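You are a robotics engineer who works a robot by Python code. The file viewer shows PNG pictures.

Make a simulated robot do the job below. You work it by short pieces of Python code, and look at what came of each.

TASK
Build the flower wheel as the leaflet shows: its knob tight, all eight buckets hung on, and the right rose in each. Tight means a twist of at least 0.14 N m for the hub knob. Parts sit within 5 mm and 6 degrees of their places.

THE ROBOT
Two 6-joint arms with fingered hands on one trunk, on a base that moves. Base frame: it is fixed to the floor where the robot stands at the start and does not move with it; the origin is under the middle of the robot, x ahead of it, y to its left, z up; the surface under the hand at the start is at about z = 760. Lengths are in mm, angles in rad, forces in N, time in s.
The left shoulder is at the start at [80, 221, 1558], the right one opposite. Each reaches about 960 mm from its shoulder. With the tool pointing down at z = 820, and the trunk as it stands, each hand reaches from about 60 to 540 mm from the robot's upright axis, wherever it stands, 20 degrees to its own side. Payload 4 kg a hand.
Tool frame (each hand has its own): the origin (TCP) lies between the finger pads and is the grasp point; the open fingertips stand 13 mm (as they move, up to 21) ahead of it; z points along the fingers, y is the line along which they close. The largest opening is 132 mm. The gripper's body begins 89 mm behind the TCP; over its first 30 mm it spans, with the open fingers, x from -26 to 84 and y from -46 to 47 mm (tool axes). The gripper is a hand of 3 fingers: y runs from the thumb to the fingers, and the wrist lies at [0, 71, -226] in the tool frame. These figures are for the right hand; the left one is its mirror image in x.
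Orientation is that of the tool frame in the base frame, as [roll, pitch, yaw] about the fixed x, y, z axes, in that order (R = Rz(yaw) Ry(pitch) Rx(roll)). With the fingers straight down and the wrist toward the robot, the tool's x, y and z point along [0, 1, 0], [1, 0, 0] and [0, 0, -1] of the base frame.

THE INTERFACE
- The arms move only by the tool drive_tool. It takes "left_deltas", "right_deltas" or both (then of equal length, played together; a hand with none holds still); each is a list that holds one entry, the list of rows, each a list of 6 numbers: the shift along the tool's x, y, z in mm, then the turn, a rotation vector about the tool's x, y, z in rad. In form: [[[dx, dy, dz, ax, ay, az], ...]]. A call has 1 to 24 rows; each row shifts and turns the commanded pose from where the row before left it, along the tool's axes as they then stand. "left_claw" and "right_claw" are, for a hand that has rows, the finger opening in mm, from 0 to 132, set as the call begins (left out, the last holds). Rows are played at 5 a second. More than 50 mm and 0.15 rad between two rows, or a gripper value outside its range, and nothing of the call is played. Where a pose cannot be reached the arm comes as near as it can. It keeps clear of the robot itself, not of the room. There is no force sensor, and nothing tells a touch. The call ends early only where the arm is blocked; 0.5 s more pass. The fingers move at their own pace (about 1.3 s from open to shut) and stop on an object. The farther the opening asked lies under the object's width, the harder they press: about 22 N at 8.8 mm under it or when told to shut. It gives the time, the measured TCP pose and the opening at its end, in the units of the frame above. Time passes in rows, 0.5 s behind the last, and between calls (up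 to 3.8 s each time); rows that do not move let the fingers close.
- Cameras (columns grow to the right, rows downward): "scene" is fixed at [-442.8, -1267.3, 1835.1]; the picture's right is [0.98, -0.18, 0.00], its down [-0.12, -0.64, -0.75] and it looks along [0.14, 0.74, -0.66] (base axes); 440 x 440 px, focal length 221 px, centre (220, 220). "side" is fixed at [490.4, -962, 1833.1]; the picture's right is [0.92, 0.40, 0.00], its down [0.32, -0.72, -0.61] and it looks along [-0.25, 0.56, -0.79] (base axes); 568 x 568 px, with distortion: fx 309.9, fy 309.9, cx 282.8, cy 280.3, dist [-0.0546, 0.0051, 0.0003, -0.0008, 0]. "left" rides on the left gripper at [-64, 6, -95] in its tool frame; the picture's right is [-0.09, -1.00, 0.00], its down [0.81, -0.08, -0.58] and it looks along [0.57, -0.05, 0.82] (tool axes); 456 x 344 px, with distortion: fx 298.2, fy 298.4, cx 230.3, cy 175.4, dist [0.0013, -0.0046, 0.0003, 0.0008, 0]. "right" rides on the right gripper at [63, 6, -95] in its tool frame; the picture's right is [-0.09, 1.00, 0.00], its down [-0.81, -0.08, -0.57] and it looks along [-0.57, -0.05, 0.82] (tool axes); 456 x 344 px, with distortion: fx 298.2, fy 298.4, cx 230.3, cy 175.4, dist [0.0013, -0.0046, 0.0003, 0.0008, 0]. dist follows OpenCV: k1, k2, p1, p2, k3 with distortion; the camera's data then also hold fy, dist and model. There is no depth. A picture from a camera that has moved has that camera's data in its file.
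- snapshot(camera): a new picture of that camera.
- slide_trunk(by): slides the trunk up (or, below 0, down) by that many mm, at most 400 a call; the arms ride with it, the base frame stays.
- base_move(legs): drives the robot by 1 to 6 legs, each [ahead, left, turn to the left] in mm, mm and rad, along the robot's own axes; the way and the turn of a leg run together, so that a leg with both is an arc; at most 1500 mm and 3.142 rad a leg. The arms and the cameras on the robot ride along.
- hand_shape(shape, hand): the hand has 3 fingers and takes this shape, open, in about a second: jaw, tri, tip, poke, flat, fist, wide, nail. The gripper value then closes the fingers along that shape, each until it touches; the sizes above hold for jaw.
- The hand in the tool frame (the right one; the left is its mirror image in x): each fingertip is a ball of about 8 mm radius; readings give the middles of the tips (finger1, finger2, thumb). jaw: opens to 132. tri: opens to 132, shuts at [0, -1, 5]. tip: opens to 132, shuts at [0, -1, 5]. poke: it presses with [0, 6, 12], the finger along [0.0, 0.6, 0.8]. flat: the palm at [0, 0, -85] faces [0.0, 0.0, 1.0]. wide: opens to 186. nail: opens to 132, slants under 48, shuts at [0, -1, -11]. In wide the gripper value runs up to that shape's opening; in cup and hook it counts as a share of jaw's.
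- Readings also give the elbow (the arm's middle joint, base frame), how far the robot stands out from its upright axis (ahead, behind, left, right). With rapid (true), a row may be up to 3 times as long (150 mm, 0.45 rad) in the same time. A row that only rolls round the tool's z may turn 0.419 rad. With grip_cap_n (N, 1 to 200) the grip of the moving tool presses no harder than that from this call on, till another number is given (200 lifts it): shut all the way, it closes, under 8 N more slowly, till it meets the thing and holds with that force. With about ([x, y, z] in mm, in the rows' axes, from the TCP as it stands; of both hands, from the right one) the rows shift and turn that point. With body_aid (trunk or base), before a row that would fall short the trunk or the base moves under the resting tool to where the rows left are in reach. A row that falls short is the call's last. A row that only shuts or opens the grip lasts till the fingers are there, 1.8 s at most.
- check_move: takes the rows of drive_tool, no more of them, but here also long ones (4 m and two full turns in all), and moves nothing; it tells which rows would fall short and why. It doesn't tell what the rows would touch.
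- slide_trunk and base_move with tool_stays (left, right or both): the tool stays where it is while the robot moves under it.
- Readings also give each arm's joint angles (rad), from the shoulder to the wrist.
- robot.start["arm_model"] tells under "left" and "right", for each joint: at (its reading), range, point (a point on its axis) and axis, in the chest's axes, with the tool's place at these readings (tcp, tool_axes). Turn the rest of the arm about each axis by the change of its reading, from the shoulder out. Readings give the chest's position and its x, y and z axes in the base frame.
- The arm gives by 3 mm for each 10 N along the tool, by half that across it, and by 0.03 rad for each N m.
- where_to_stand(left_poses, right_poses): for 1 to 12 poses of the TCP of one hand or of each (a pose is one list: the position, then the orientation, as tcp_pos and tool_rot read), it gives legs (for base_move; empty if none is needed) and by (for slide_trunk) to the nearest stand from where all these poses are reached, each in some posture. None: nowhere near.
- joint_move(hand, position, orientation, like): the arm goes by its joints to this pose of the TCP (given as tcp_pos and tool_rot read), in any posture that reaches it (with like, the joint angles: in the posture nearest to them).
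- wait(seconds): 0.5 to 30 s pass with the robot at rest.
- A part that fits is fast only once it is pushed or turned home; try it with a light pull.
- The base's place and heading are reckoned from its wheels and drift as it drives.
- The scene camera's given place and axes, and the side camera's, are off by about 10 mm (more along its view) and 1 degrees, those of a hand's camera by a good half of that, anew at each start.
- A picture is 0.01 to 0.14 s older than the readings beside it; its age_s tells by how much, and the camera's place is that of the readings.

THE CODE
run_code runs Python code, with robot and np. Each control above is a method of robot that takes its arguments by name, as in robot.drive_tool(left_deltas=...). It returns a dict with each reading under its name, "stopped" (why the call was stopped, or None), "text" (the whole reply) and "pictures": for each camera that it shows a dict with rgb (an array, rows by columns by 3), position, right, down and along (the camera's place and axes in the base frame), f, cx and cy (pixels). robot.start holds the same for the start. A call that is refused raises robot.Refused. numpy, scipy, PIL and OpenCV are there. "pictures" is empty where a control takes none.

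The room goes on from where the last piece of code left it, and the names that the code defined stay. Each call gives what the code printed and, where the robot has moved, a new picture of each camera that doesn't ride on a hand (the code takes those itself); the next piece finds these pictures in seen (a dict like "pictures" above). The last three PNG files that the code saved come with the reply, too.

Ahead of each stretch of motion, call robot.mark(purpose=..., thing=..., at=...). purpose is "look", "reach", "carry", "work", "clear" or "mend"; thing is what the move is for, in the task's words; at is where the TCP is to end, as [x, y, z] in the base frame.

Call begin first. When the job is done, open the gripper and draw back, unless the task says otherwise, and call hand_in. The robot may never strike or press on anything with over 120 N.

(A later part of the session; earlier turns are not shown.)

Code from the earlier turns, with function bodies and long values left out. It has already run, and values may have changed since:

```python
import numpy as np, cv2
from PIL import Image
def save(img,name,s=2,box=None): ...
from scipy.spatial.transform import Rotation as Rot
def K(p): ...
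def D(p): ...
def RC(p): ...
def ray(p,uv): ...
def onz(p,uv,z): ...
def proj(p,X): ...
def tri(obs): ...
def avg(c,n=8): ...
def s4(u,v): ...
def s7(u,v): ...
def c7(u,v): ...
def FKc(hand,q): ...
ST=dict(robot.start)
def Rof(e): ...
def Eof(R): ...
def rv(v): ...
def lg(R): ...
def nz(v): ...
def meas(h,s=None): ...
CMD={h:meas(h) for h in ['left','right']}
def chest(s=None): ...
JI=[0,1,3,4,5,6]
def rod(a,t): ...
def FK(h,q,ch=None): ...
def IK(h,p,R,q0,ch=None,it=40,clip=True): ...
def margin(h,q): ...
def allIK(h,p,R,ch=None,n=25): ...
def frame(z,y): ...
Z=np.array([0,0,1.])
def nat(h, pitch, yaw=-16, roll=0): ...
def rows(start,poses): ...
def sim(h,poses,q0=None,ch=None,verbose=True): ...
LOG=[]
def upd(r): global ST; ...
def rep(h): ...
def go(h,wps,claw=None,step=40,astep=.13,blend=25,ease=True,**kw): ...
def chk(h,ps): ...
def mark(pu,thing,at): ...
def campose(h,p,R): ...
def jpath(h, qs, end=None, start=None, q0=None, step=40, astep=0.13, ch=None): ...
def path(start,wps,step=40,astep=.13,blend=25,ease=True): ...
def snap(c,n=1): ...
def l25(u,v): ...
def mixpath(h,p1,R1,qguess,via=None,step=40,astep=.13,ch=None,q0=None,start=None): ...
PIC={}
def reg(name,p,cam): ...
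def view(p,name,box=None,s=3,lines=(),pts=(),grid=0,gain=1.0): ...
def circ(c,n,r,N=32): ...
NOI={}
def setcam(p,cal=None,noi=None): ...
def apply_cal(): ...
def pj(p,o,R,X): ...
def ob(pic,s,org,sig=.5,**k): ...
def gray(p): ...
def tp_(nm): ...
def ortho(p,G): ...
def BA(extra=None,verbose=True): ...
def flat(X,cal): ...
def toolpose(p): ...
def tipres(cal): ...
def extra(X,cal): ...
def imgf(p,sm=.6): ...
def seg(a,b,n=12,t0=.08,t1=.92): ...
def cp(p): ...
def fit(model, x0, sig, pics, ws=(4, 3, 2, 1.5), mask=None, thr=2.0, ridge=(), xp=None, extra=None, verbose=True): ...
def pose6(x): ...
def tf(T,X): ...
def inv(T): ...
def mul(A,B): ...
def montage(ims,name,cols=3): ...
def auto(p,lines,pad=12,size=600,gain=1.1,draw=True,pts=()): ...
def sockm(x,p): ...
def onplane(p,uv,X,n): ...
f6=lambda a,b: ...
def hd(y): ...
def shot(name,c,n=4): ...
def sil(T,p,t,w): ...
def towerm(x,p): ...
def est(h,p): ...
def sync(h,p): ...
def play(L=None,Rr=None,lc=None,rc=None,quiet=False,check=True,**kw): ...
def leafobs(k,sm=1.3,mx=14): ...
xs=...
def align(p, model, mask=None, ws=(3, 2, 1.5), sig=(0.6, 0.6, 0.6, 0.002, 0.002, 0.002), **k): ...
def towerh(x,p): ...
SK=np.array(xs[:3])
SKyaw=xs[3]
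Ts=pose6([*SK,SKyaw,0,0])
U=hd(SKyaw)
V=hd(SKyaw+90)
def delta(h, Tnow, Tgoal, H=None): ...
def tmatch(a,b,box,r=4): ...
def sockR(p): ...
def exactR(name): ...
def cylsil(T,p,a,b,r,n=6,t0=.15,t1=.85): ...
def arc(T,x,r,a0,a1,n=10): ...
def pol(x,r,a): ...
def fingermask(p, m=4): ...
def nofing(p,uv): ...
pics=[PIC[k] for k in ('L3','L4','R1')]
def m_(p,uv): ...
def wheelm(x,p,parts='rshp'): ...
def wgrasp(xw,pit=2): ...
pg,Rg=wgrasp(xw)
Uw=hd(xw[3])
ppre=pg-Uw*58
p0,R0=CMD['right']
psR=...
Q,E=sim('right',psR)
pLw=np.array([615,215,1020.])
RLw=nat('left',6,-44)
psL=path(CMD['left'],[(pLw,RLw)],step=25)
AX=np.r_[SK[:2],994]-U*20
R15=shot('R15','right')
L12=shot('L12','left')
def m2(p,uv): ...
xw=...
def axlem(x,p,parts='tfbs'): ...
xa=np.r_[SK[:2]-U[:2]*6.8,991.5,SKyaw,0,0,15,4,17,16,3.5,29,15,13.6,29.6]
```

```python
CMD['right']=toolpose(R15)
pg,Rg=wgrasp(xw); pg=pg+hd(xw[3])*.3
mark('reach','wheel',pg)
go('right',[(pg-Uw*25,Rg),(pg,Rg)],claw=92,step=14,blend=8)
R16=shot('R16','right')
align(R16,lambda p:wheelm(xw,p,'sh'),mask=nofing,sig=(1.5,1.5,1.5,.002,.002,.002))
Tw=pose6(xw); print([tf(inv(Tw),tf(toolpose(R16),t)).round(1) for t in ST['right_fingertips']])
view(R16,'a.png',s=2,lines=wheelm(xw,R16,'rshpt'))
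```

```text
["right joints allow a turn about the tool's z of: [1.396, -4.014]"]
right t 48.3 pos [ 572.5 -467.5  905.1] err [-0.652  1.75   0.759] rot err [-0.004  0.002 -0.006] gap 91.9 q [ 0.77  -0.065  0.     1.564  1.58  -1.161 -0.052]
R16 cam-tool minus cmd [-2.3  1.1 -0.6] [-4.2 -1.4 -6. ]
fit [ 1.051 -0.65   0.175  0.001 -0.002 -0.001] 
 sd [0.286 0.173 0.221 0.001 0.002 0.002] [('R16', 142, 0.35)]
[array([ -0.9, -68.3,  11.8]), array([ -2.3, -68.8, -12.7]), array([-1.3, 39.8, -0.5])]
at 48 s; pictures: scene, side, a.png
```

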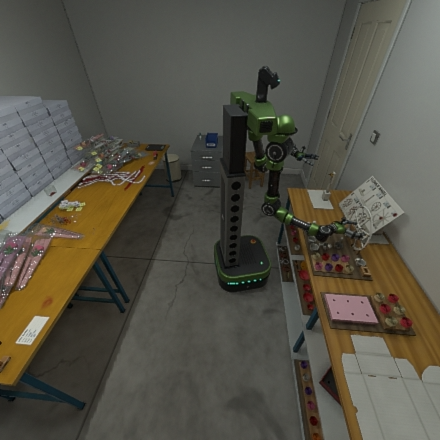

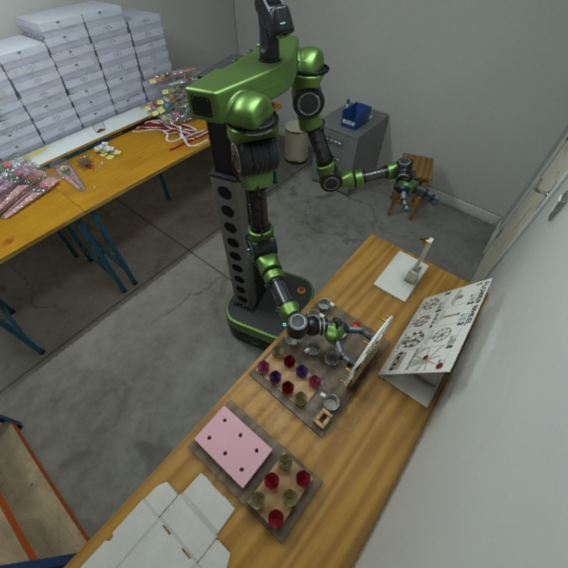

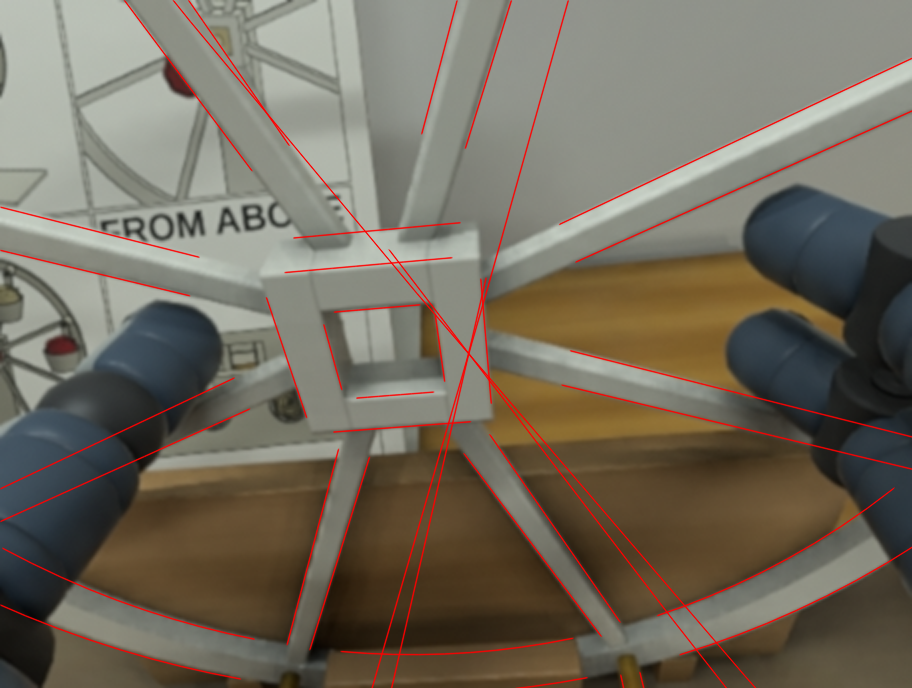

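```python
p0,R0=CMD['right']; p0=p0+Uw*1.5+Z*.4
play(Rr=[(p0,R0)]*5,rc=45,grip_cap_n=18)
print(ST['right_fingertips'])
R17=shot('R17','right')
def wfit(pics,x0,parts='rsh',mask=nofing,ws=(4,3,2,1.5),sig=(3,3,3,2,2,2)):
    return fit(lambda x,p:[l for l in wheelm(np.r_[x,xw[6:]],p,parts)],x0[:6],sig,pics,ws=ws,mask=mask)
def pj(p,o,R,X):
    Xc=(np.atleast_2d(X)-o)@R; z=np.maximum(Xc[:,2],5); x=np.clip(Xc[:,0]/z,-1.6,1.6); y=np.clip(Xc[:,1]/z,-1.6,1.6); k=D(p); r2=x*x+y*y; g=1+k[0]*r2+k[1]*r2*r2
    return np.c_[p['f']*(x*g+2*k[2]*x*y+k[3]*(r2+2*x*x))+p['cx'],p.get('fy',p['f'])*(y*g+k[2]*(r2+2*y*y)+2*k[3]*x*y)+p['cy']]
def proj(p,X):
    X=np.array(X,float); uv=pj(p,*cp(p),X.reshape(-1,3)); return uv[0] if X.ndim==1 else uv
x1=wfit([R17],xw,'sh'); print([tf(inv(pose6(x1)),tf(toolpose(R17),t)).round(1) for t in ST['right_fingertips']])
view(R17,'a.png',s=2,lines=wheelm(np.r_[x1,xw[6:]],R17,'rsh'))
```

```text
["right joints allow a turn about the tool's z of: [1.396, -4.014]"]
right t 49.8 pos [ 573.  -466.4  905.4] err [-1.585  3.294  0.659] rot err [ 0.001 -0.001 -0.009] gap 57.1 q [ 0.766 -0.061  0.     1.562  1.581 -1.155 -0.051]
[[12.0, 36.3, 4.3], [-11.3, 35.8, 4.8], [0.1, -36.4, 3.2]]
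R17 cam-tool minus cmd [-1.7  2.9  1.2] [-2.5 -1.4 -6.1]
fit [ 580.108 -455.581  906.052  -16.803    0.027   -0.329] 
 sd [0.279 0.05  0.196 0.167 0.05  0.141] [('R17', 127, 0.26)]
[array([  0.5, -49.1,  11.9]), array([  0.3, -48.7, -11.4]), array([ 0. , 23.6, -0.1])]
at 50 s; pictures: scene, side, a.png
```

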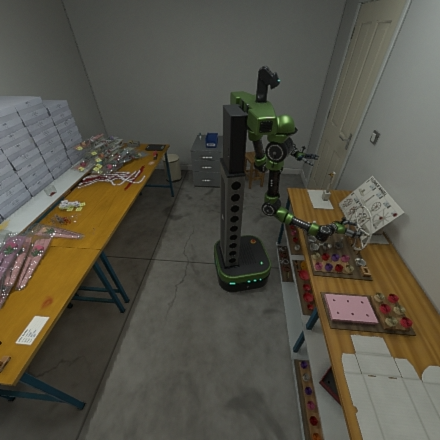

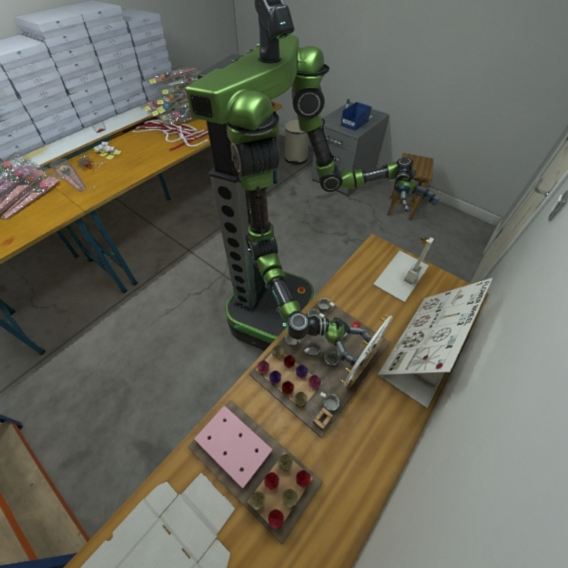

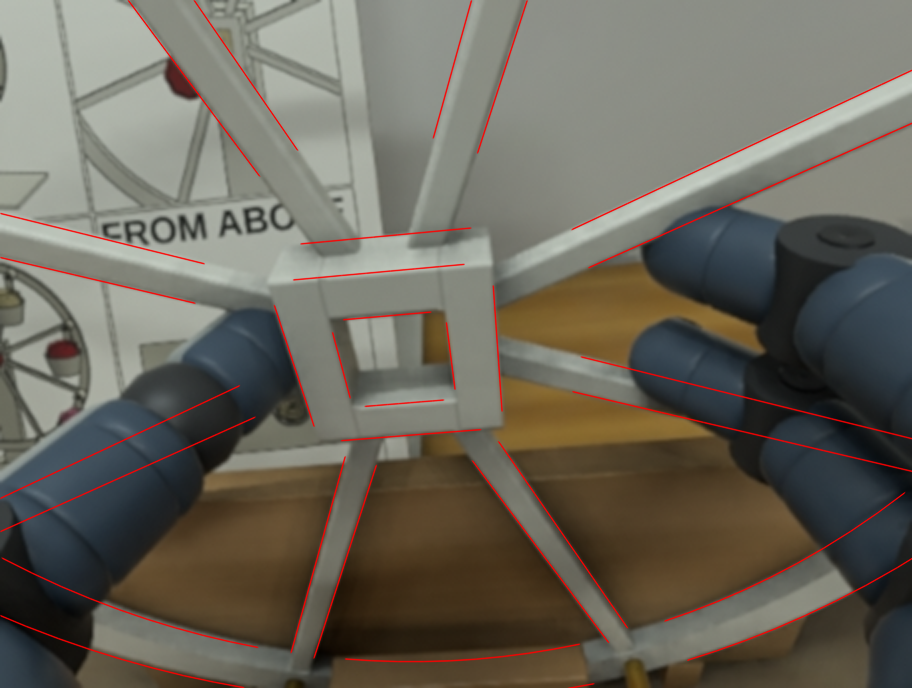

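```python
xa[2]=990.5
def axc(y): # the tower stands in the socket
    d=y[:2]-(SK[:2]-U[:2]*y[13]/2); return np.r_[d/.4]
xa=fit(axlem,xa,[1,1,3,.3,.2,.2,1,.01,.5,2,.5,2,2,.2,.2],[L12],ws=(2.5,2,1.5,1.2),extra=axc)
auto_im=auto(L12,axlem(xa,L12),pad=10,size=700); Image.fromarray(auto_im).save('c.png')
Ta=pose6([*xa[:3],SKyaw,0,0])
G_w=mul(inv(toolpose(R17)),pose6(x1)); CMD['right']=est('right',R17)
Tpre=(tf(Ta,(-(xa[11]+3.4+10),0,0)),Ta[1]); Hp=mul(Tpre,inv(G_w)); print(Hp[0])
p0,R0=CMD['right']
uv_=lambda u,v,z:U*u+V*v+Z*z
print(p0@U,p0@V,Hp[0]@U,Hp[0]@V)
ps=path(CMD['right'],[(p0+Z*22,R0),(p0+Z*50,R0)],step=16,ease=False)
ps+=path(ps[-1],[(p0+Z*85-U*10+V*15,R0),(uv_(655,-130,993),Hp[1]),(uv_(592,45,993),Hp[1]),(Hp[0]-U*4-V*40,Hp[1]),Hp],step=36)
Q,E=sim('right',ps); print(Q[:,4:].T.round(2))
mark('carry','wheel',Hp[0])
play(Rr=ps)
R18=shot('R18','right');L13=shot('L13','left'); print(ST['right_fingertips'])
x2=np.r_[Tpre[0],SKyaw,0,0,xw[6:]]
view(R18,'a.png',s=2.5,lines=wheelm(x2,R18,'sh')+axlem(xa,R18)); view(L13,'b.png',s=2.5,lines=wheelm(x2,L13,'rsh')+axlem(xa,L13))
```

```text
fit [675.314  31.669 990.851 -15.516   0.009  -0.015  15.336   4.     17.061  17.338   3.847  29.072  15.848  13.576  29.568] 
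 sd [0.236 0.338 0.238 0.274 0.161 0.159 0.413 0.01  0.288 0.334 0.215 0.493 0.274 0.167 0.177] [('L12', 114, 0.18)]
[627.439  31.699 990.803]
677.0140407155731 -296.08429895950906 596.0079715388246 198.64144711903853
right n 20 maxerr 0.0001 minmargin 0.51 maxstep 0.47 qend [-0.669  0.043  0.     1.699 -0.924 -0.323  2.497]
[[ 1.56  1.55  1.53  1.51  1.49  1.46  1.43  1.4   1.37  1.32  1.26  1.18  1.03  0.76  0.31 -0.16 -0.5  -0.73 -0.88 -0.92]
 [-1.15 -1.15 -1.16 -1.16 -1.15 -1.1  -1.01 -0.92 -0.82 -0.71 -0.6  -0.48 -0.37 -0.27 -0.21 -0.21 -0.24 -0.28 -0.31 -0.32]
 [-0.01  0.03  0.07  0.11  0.17  0.23  0.24  0.26  0.29  0.32  0.37  0.45  0.59  0.84  1.28  1.75  2.08  2.3   2.45  2.5 ]]
["right joints allow a turn about the tool's z of: [0.0, -5.76]"]
right t 54.4 pos [628.1  34.1 988.2] err [ 0.661  2.401 -2.603] rot err [-0.003  0.005  0.003] gap 56.0 q [-0.675  0.042  0.     1.7   -0.929 -0.328  2.496]
R18 cam-tool minus cmd [ 1.2 -0.2 -2.6] [-3.4  3.3  4. ]
L13 cam-tool minus cmd [ 3.4  0.7 -1. ] [-2.2 -2.6  2.7]
[[12.0, 36.3, 4.3], [-11.3, 35.8, 4.8], [0.0, -36.5, 3.0]]
at 54 s; pictures: scene, side, c.png, a.png, b.png
```

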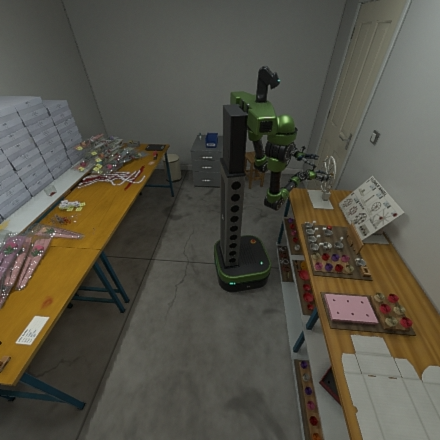

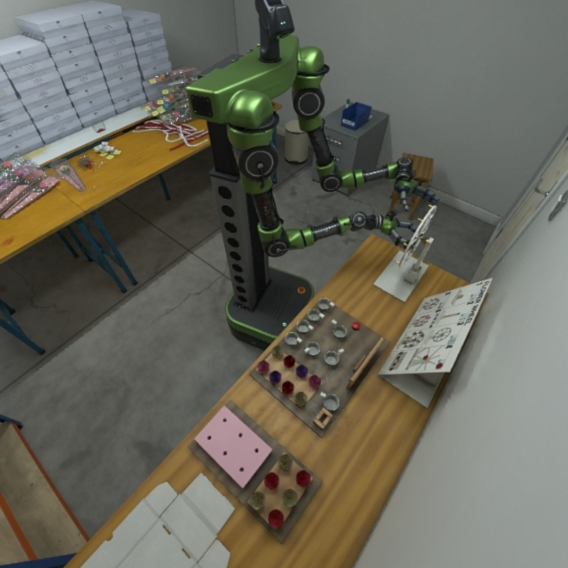

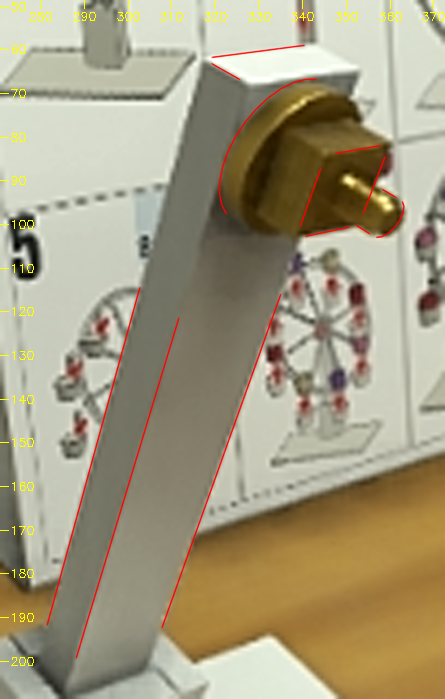

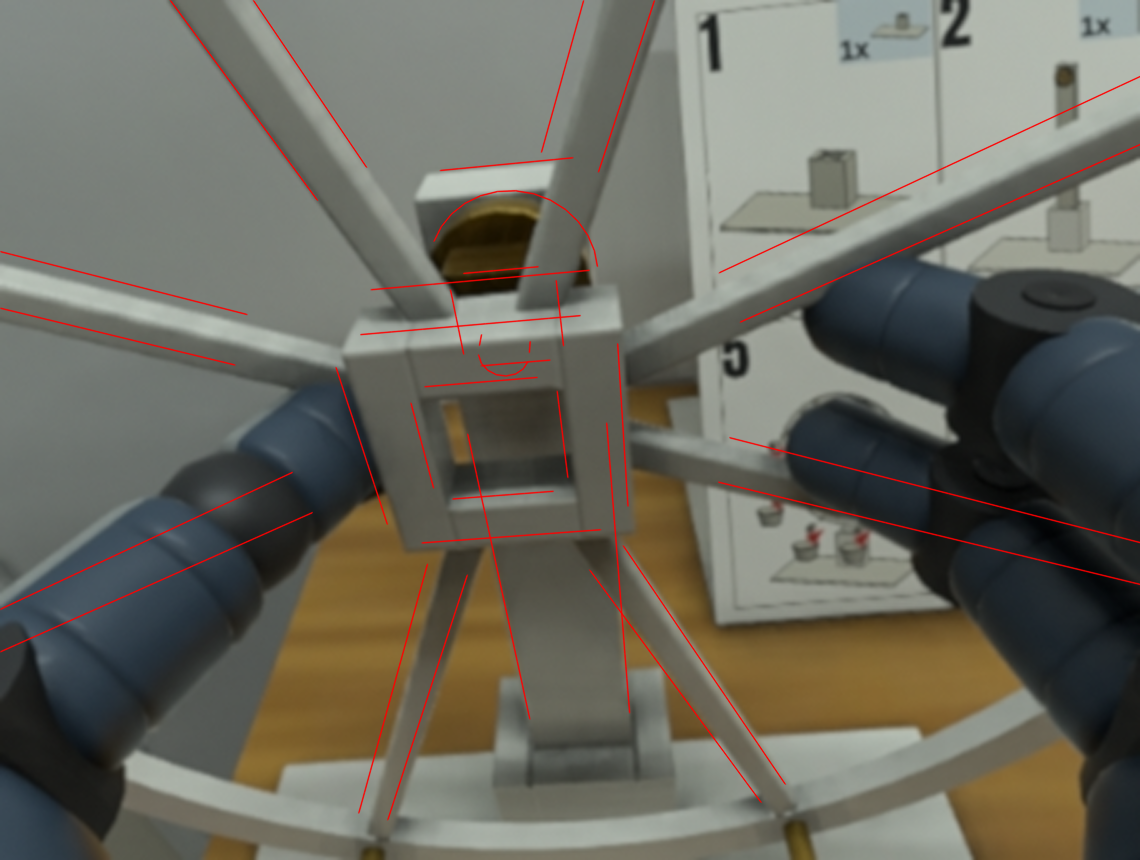

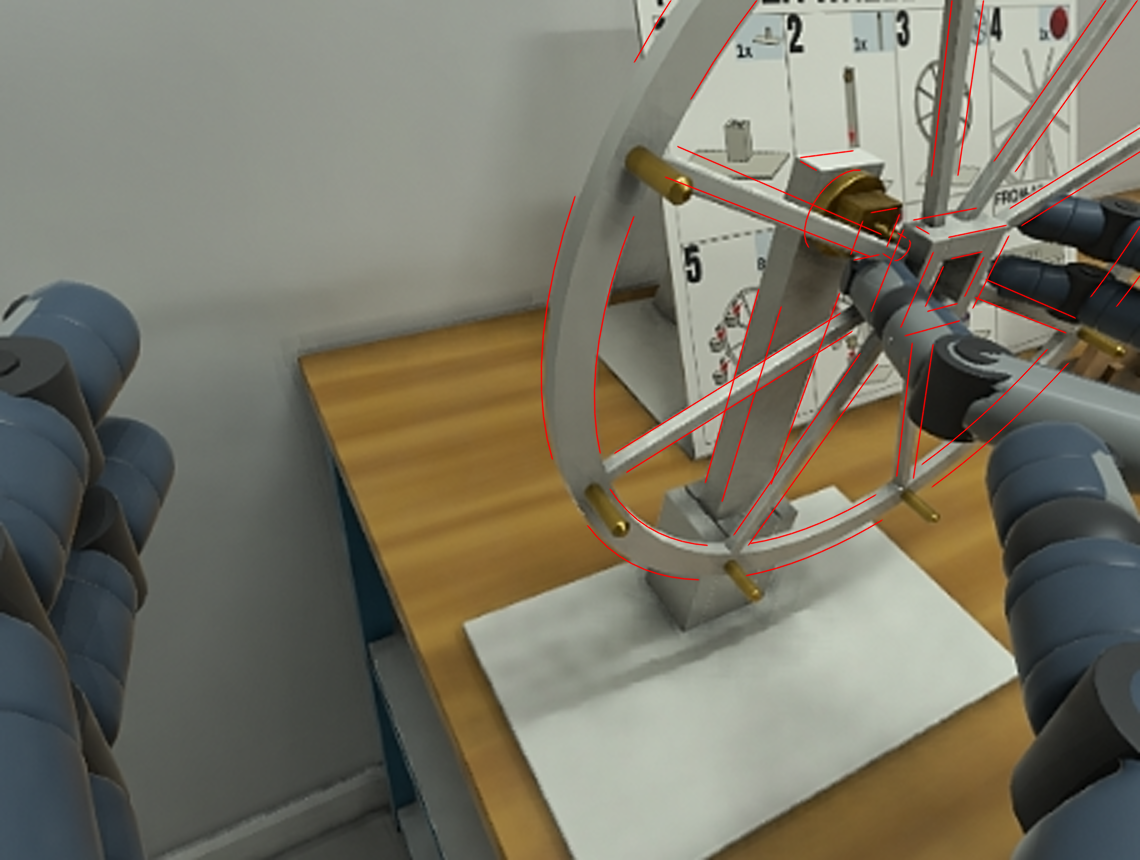

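```python
print(tmatch(L12,L13,(100,125,140,160)),tmatch(L12,L13,(175,235,205,265)))
def copypose(dst,src):
    o,R=cp(src); dst['raw']=dict(src['raw']); dst['R0']=src['R0']; NOI[dst['name']]=NOI.get(src['name'],np.zeros(6)).copy(); apply_cal()
copypose(L13,L12)
def statR(p):
    L=sockm(xs,p); h=xs[8]; A=axlem(xa,p)
    T2=(tf(Ta,(6.8,0,0)),Ta[1])
    return [L[1],L[2],L[3],tf(Ts,seg((xs[9],-40,-h),(xs[9],-125,-h))),tf(Ts,seg((xs[9],40,-h),(xs[9],125,-h))),L[10],L[11]]+[tf(T2,seg((a_,b_,-145),(a_,b_,-75),16)) for a_,b_ in sil(T2,p,6.8,14.8)]+[tf(Ta,seg((13.6,14.8,xa[12]),(13.6,-8,xa[12]),8)),tf(Ta,seg((0,14.8,xa[12]),(0,-8,xa[12]),8)),tf(Ta,seg((0,14.8,xa[12]),(0,14.8,4),5))]
align(R18,statR,mask=nofing,sig=(1.5,1.5,1.5,.002,.002,.002),ws=(4,3,2,1.5))
T1=mul(toolpose(R18),G_w); print(tf(inv(Ta),T1[0]))
def x6(T):
    e=Rot.from_matrix(T[1]).as_rotvec(); yaw=np.degrees(np.arctan2(T[1][1,0],T[1][0,0])); r=np.degrees(lg(rv([0,0,-np.radians(yaw)])@T[1])); return np.r_[T[0],yaw,r[0],r[1]]
def m3(p,uv): return nofing(p,uv)&(~((uv[:,0]>335)&(uv[:,1]>100)) if p['cam']=='left' else True)
x2=wfit([R18,L13],x6(T1),'rsh',mask=m3,ws=(3,2,1.5)); print(tf(inv(Ta),x2[:3]))
x2a=wfit([R18],x2,'rsh',mask=m3,ws=(2,1.5)); print(tf(inv(Ta),x2a[:3])); x2b=wfit([L13],x2,'rshp',mask=m3,ws=(2,1.5)); print(tf(inv(Ta),x2b[:3]))
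view(R18,'a.png',(80,40,400,344),3,lines=wheelm(np.r_[x2,xw[6:]],R18,'rsh')+[(l,(0,0,255)) for l in statR(R18)]); view(L13,'b.png',(200,0,456,260),4,lines=wheelm(np.r_[x2,xw[6:]],L13,'rshpt'))
```

```text
[ 0.637 -0.097  0.98 ] [ 0.679 -0.685  0.972]
fit [-0.665 -0.616  0.746  0.001  0.001  0.001] 
 sd [0.443 0.254 0.163 0.001 0.001 0.001] [('R18', 110, 0.27)]
[-41.85   -0.424  -1.977]
fit [635.336  41.379 988.551 -15.31   -0.177  -0.06 ] 
 sd [0.083 0.058 0.084 0.051 0.048 0.046] [('R18', 155, 0.43), ('L13', 154, 0.29)]
[-41.117  -1.355  -2.3  ]
fit [634.601  41.527 988.704 -15.298  -0.203  -0.383] 
 sd [0.241 0.053 0.187 0.067 0.058 0.098] [('R18', 162, 0.38)]
[-41.865  -1.41   -2.147]
fit [635.782  40.361 988.109 -15.396  -0.196  -0.067] 
 sd [0.122 0.21  0.185 0.089 0.062 0.08 ] [('L13', 185, 0.17)]
[-40.415  -2.218  -2.741]
at 54 s; pictures: a.png, b.png
```

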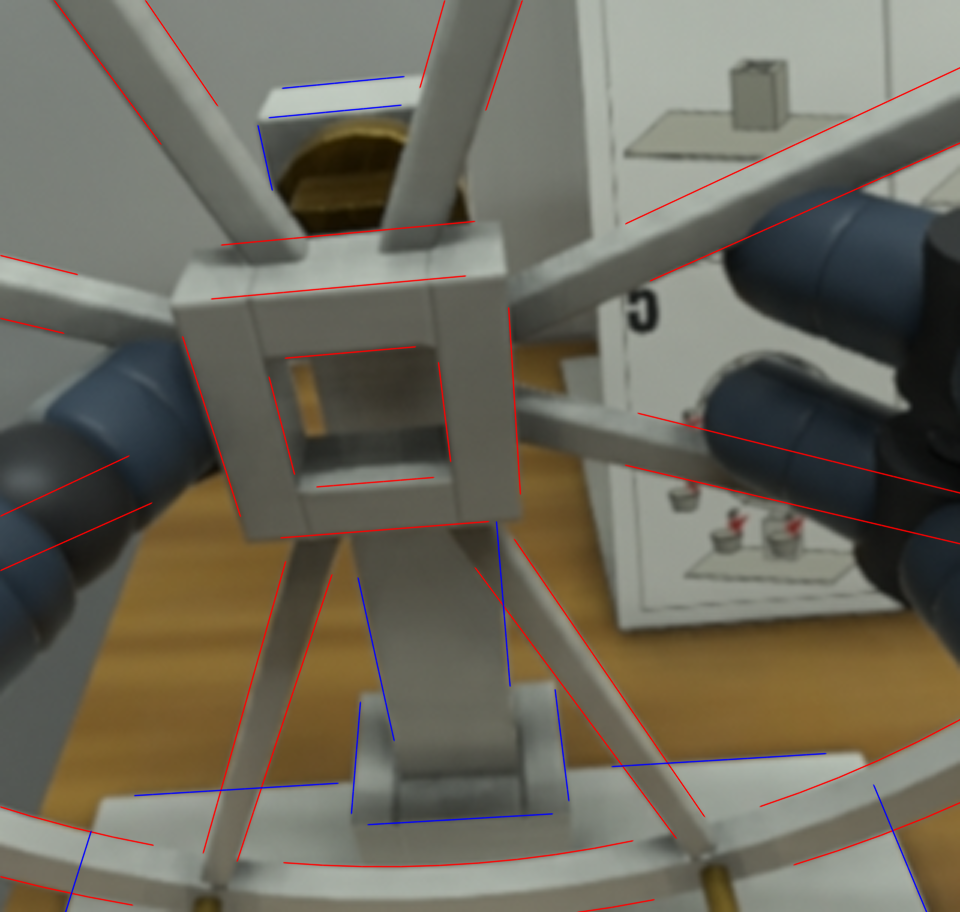

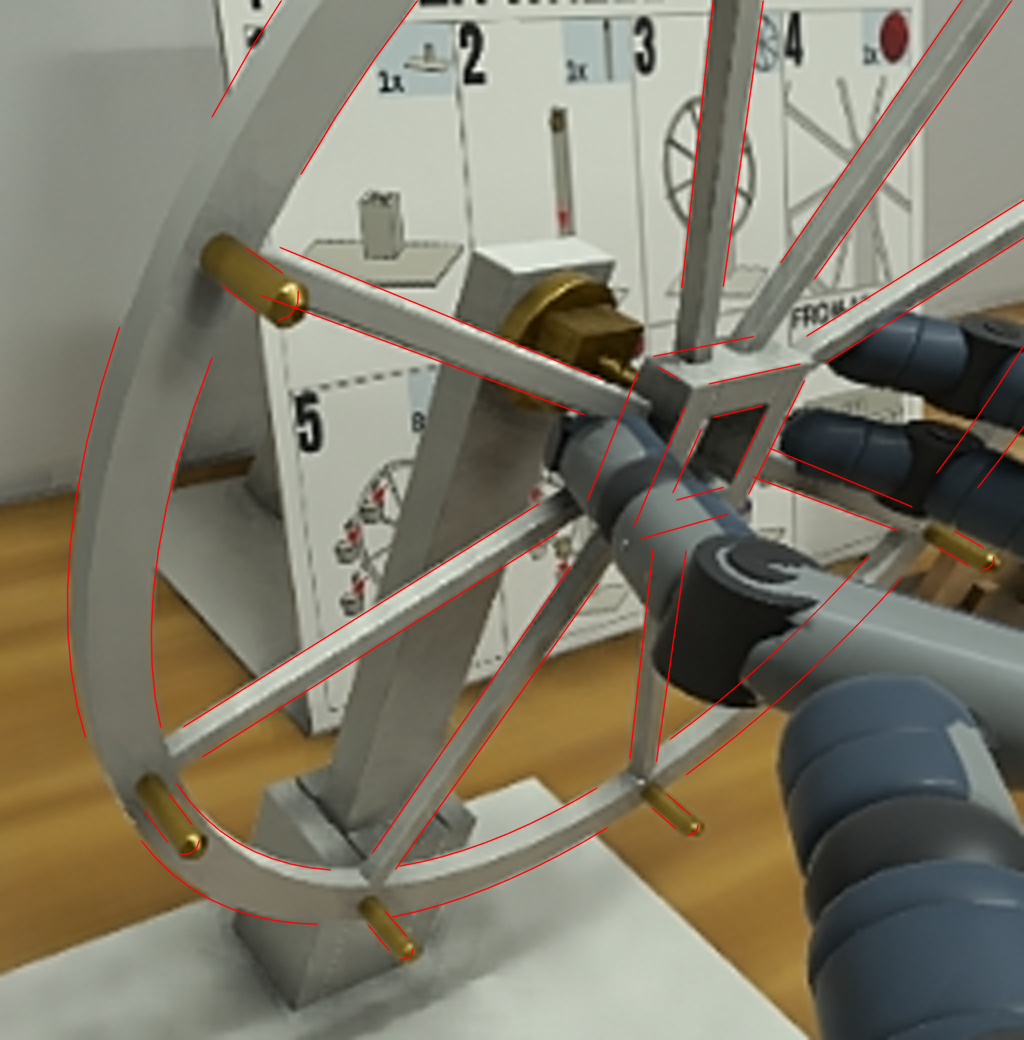

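```python
Tn=pose6(np.r_[tf(Ta,(-41.4,-1.4,-2.25)),x2[3:]])
H1=delta('right',Tn,(tf(Ta,(-23,0,0)),Ta[1]))
mark('carry','wheel',H1[0])
go('right',[(H1[0]-U*10,H1[1]),H1],step=5,blend=2)
R19=shot('R19','right');L14=shot('L14','left')
def statL(p): return [l for i,l in enumerate(sockm(xs,p)) if i in (8,9,10,13,14)]+[tf(Ta,seg((13.6,14.8,xa[12]),(13.6,-14,xa[12]),8)),tf(Ta,seg((0,14.8,xa[12]),(13.6,14.8,xa[12]),5)),tf(Ta,seg((13.6,14.8,12),(13.6,14.8,-140),30)),tf(Ta,seg((0,14.8,-30),(0,14.8,-140),20))]
align(L14,statL,mask=nofing)
align(R19,statR,mask=nofing,sig=(1.5,1.5,1.5,.002,.002,.002),ws=(4,3,2,1.5))
x3=wfit([R19,L14],x6((tf(Ta,(-23,0,0)),Ta[1])),'rsh',mask=m3,ws=(3,2,1.5)); print(tf(inv(Ta),x3[:3]))
for p in (R19,L14): print(tf(inv(Ta),wfit([p],x3,'rsh',mask=m3,ws=(2,1.5))[:3]))
montage([view(R19,None,(120,70,290,240),4,gain=1.2),view(L14,None,(300,50,420,150),6,gain=1.2)],'a.png',2)
view(R19,'b.png',(80,40,400,344),3,lines=wheelm(np.r_[x3,xw[6:]],R19,'rsh')+[(l,(0,0,255)) for l in statR(R19)+axlem(xa,R19,'fbs')])
```

```text
["right joints allow a turn about the tool's z of: [0.0, -5.76]"]
right t 56.3 pos [646.   27.9 990.9] err [ 0.498 -0.242 -2.123] rot err [-0.003  0.003  0.001] gap 56.0 q [-0.644  0.073  0.     1.67  -0.874 -0.307  2.449]
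R19 cam-tool minus cmd [ 0.1  0.3 -2.6] [-4.1  2.9  1.1]
L14 cam-tool minus cmd [ 3.6  0.8 -1.2] [-2.3 -2.5  2.6]
fit [-0.477  0.733  0.203  0.002  0.002 -0.   ] 
 sd [0.402 0.406 0.329 0.001 0.001 0.001] [('L14', 135, 0.15)]
fit [-1.024 -0.915  1.039  0.002  0.     0.001] 
 sd [0.423 0.312 0.138 0.001 0.001 0.002] [('R19', 99, 0.34)]
fit [652.953  37.971 990.401 -15.735  -0.054   0.169] 
 sd [0.073 0.046 0.076 0.053 0.044 0.045] [('R19', 159, 0.5), ('L14', 191, 0.26)]
[-23.231   0.081  -0.45 ]
fit [651.504  38.089 991.192 -15.725  -0.078  -0.342] 
 sd [0.224 0.05  0.173 0.056 0.046 0.087] [('R19', 161, 0.27)]
[-24.659  -0.194   0.342]
fit [653.278  37.606 990.275 -15.647  -0.008   0.048] 
 sd [0.122 0.217 0.165 0.084 0.088 0.085] [('L14', 193, 0.13)]
[-22.82   -0.184  -0.576]
at 56 s; pictures: scene, side, a.png, b.png
```

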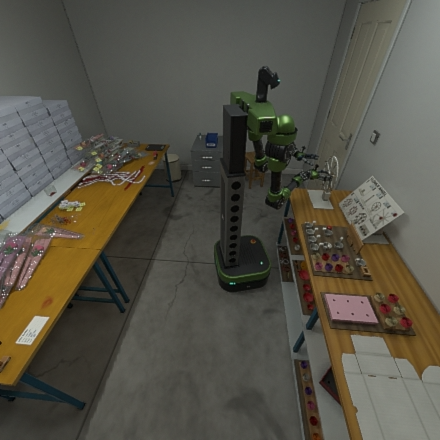

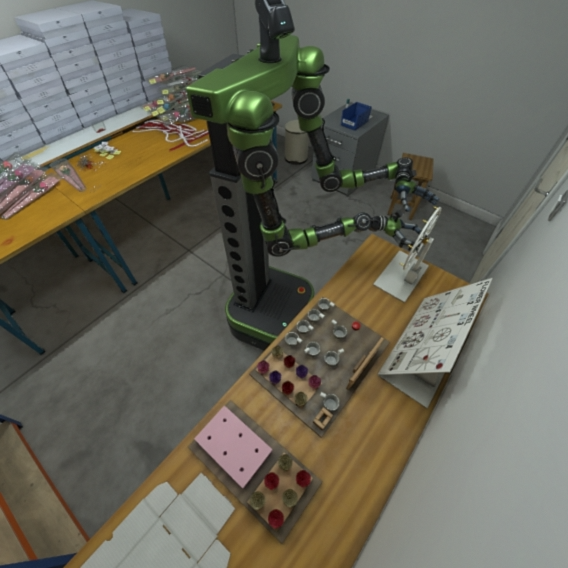

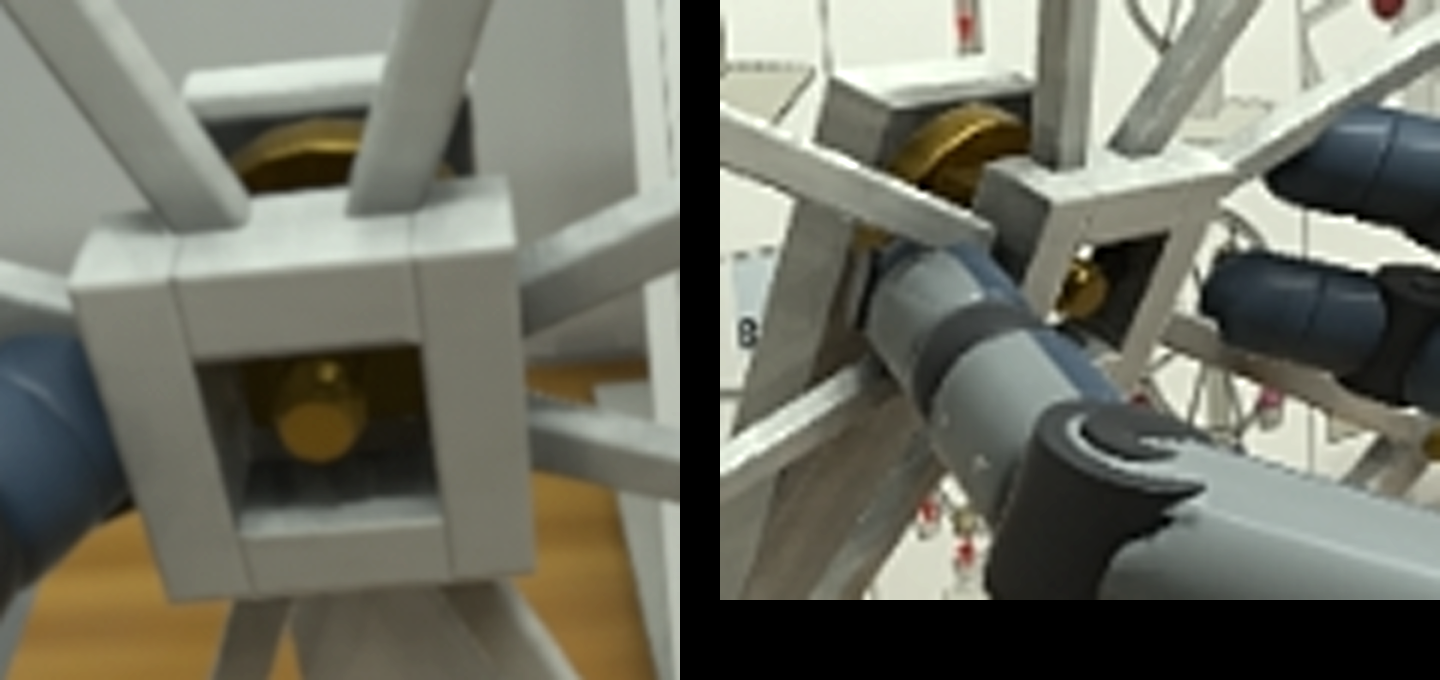

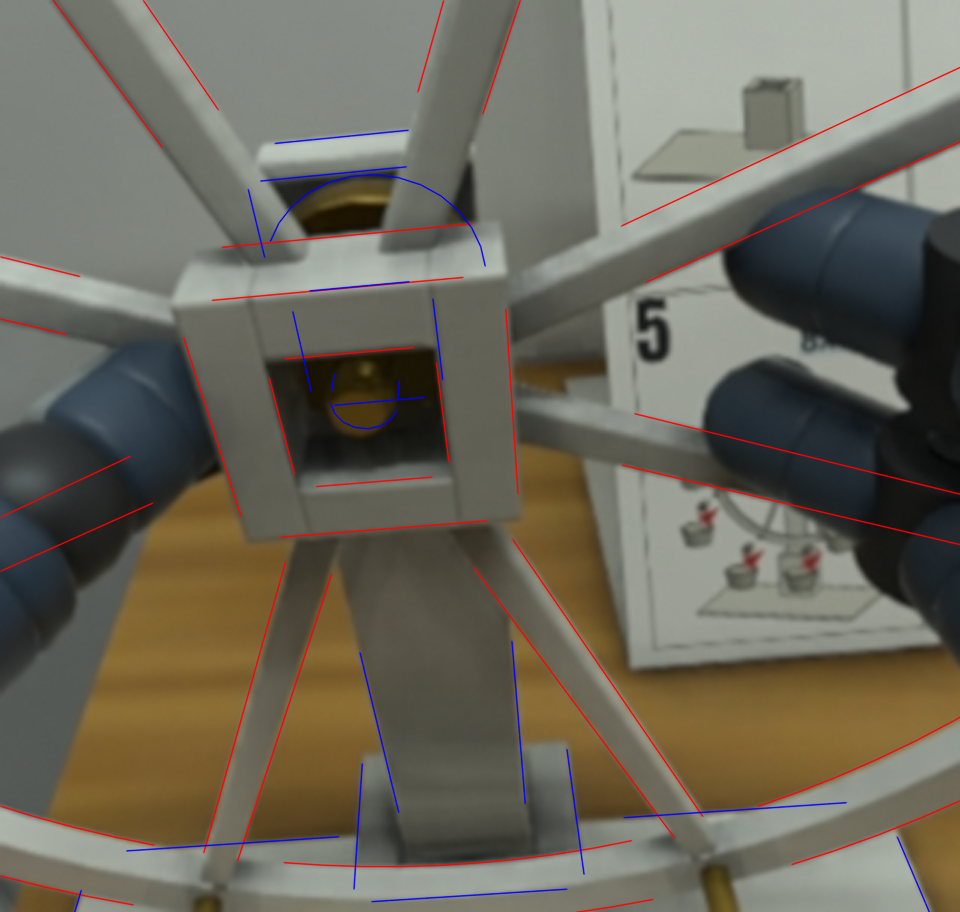

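```python
p0,R0=CMD['right']; p0=p0+V*.4
mark('work','wheel onto axle',p0+U*15)
def chkw(n,guess):
    a=shot('R%d'%n,'right');b=shot('Lw%d'%n,'left')
    print('tower top shift',tmatch(L14,b,(314,56,332,70)),'plate',tmatch(L14,b,(180,240,205,262)),'table',tmatch(L14,b,(100,125,140,160)))
    align(b,statL,mask=nofing,verbose=False)
    x=wfit([b],x6((tf(Ta,(guess,0,0)),Ta[1])),'rshp',mask=m3,ws=(4,3,2,1.5)); print('wheel',tf(inv(Ta),x[:3]))
    montage([view(a,None,(120,70,290,240),4,gain=1.2),view(b,None,(300,50,420,150),6,gain=1.2)],'a.png',2); return x
go('right',[(p0+U*8,R0)],step=2.5,ease=False)
x4=chkw(20,-15)
```

```text
["right joints allow a turn about the tool's z of: [0.0, -5.76]"]
right t 57.5 pos [651.2  27.2 991.4] err [-2.117  0.816 -1.623] rot err [-0.003  0.003  0.001] gap 56.0 q [-0.632  0.084  0.     1.658 -0.85  -0.297  2.426]
R20 cam-tool minus cmd [-1.9 -0.6 -2. ] [-4.3  4.   1.7]
Lw20 cam-tool minus cmd [ 3.7  0.8 -1.2] [-2.3 -2.4  2.6]
tower top shift [ 0.213 -0.109  0.863] plate [0.022 0.032 0.983] table [0.035 0.003 0.998]
fit [659.556  35.681 990.619 -15.665  -0.044   0.064] 
 sd [0.125 0.206 0.162 0.079 0.058 0.077] [('Lw20', 230, 0.17)]
wheel [-16.256  -0.357  -0.232]
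at 57 s; pictures: scene, side, a.png
```

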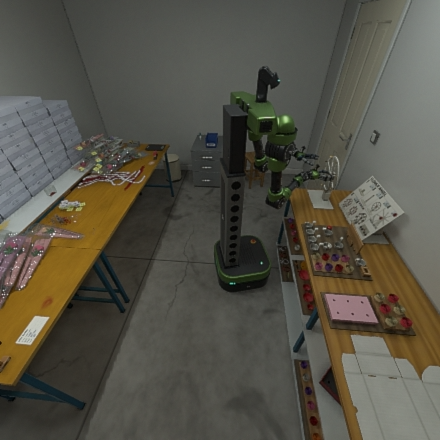

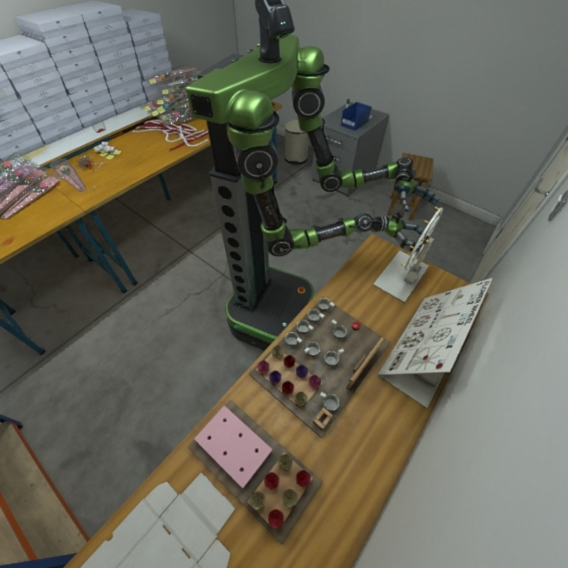

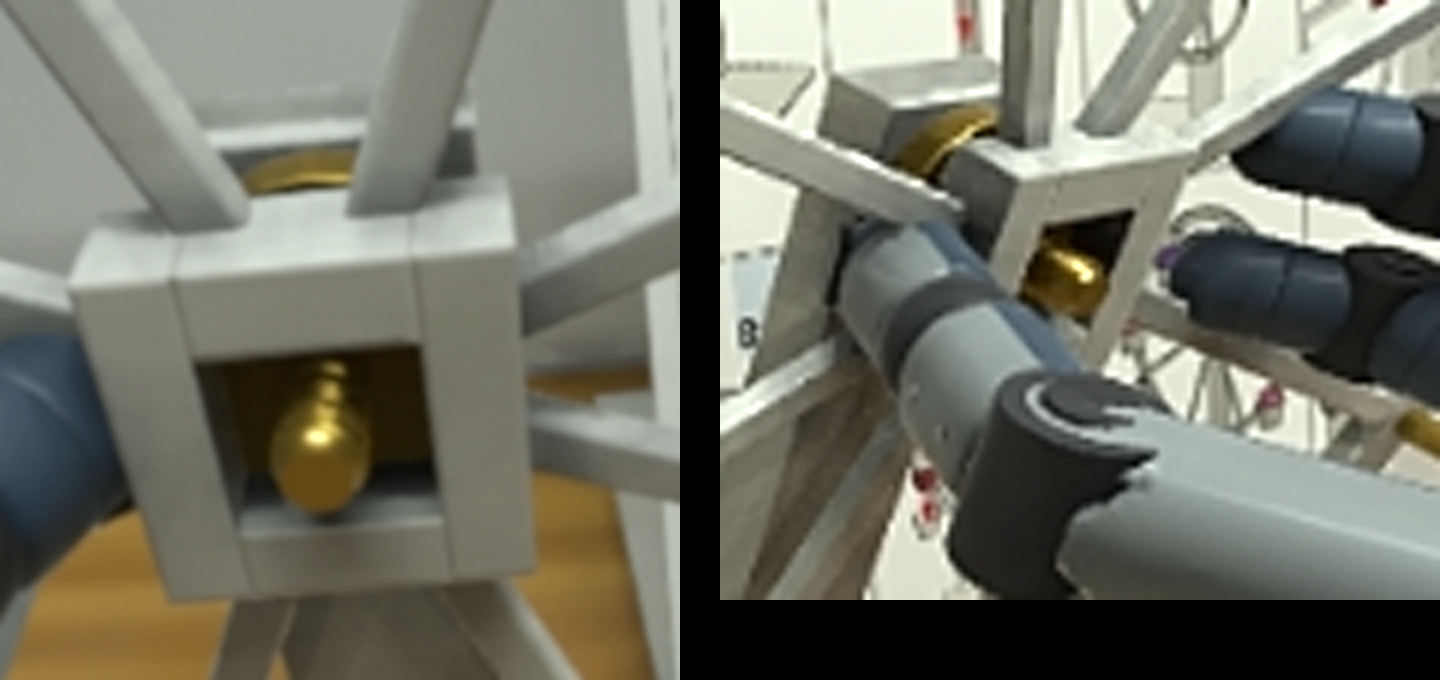

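```python
p0,R0=CMD['right']
go('right',[(p0+U*10,R0)],step=2.5,ease=False)
x4=chkw(21,-8.5)
```

```text
["right joints allow a turn about the tool's z of: [0.0, -5.76]"]
right t 58.6 pos [659.2  25.2 991.8] err [-3.751  1.495 -1.223] rot err [-0.003  0.003  0.003] gap 56.0 q [-0.613  0.101  0.     1.637 -0.808 -0.281  2.386]
R21 cam-tool minus cmd [-2.3  1.2 -0.6] [-4.6  4.4  3.6]
Lw21 cam-tool minus cmd [ 3.   1.1 -0.8] [-2.5 -3.1  2.7]
tower top shift [-1.306  0.093  0.9  ] plate [-0.032 -0.057  0.991] table [0.057 0.076 0.995]
fit [667.537  33.528 990.433 -15.593   0.09    0.374] 
 sd [0.133 0.209 0.16  0.077 0.055 0.082] [('Lw21', 237, 0.17)]
wheel [-7.99  -0.293 -0.417]
at 59 s; pictures: scene, side, a.png
```

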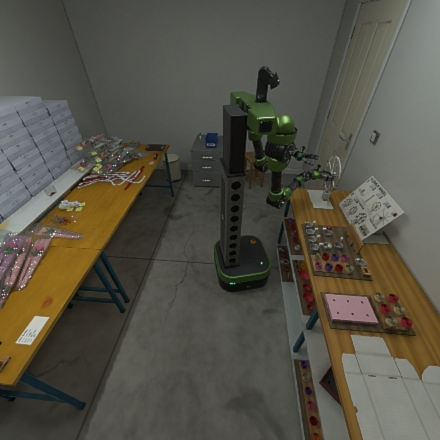

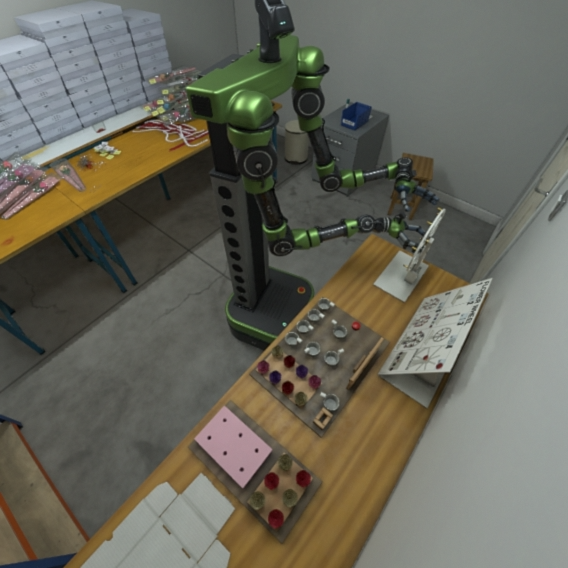

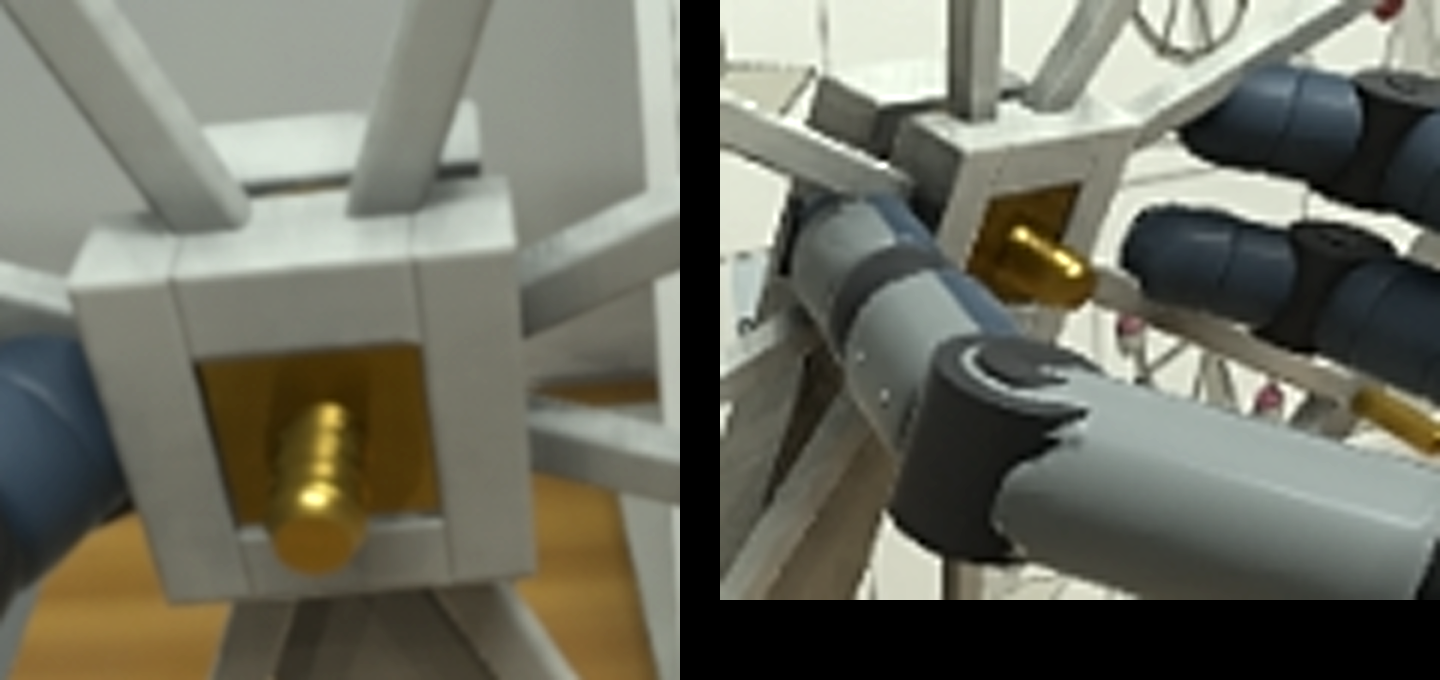

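```python
b=PIC['Lw21']
for box in ((380,255,400,290),(300,315,330,338),(205,300,235,335),(255,220,285,255),(320,190,345,205)): print(box,tmatch(L14,b,box,3))
def flange(x,p): 
    T=pose6(xa); o=tf(inv(T),p['position']); a0=np.degrees(np.arctan2(o[2],-o[1])); return [arc(T,-x[0],xa[6],a0-60,a0+60,20)]
for f0 in (4,5,6): fit(flange,[f0],[2],[L12],ws=(1.2,1))
montage([view(p,None,(305,52,365,105),10,gain=1.1,lines=[flange([5],p)[0],flange([6],p)[0]] if p is L12 else ()) for p in (L12,b)],'a.png',2)
```

```text
(380, 255, 400, 290) [-0.653  0.094  0.994]
(300, 315, 330, 338) [-0.753  0.136  0.989]
(205, 300, 235, 335) [ 0.024 -0.05   0.998]
(255, 220, 285, 255) [ 0.006 -0.052  0.824]
(320, 190, 345, 205) [-2.831 -3.42   0.546]
fit [5.05] 
 sd [0.527] [('L12', 2, 0.15)]
fit [6.793] 
 sd [0.199] [('L12', 20, 0.24)]
fit [6.81] 
 sd [0.199] [('L12', 20, 0.18)]
at 59 s; pictures: a.png
```

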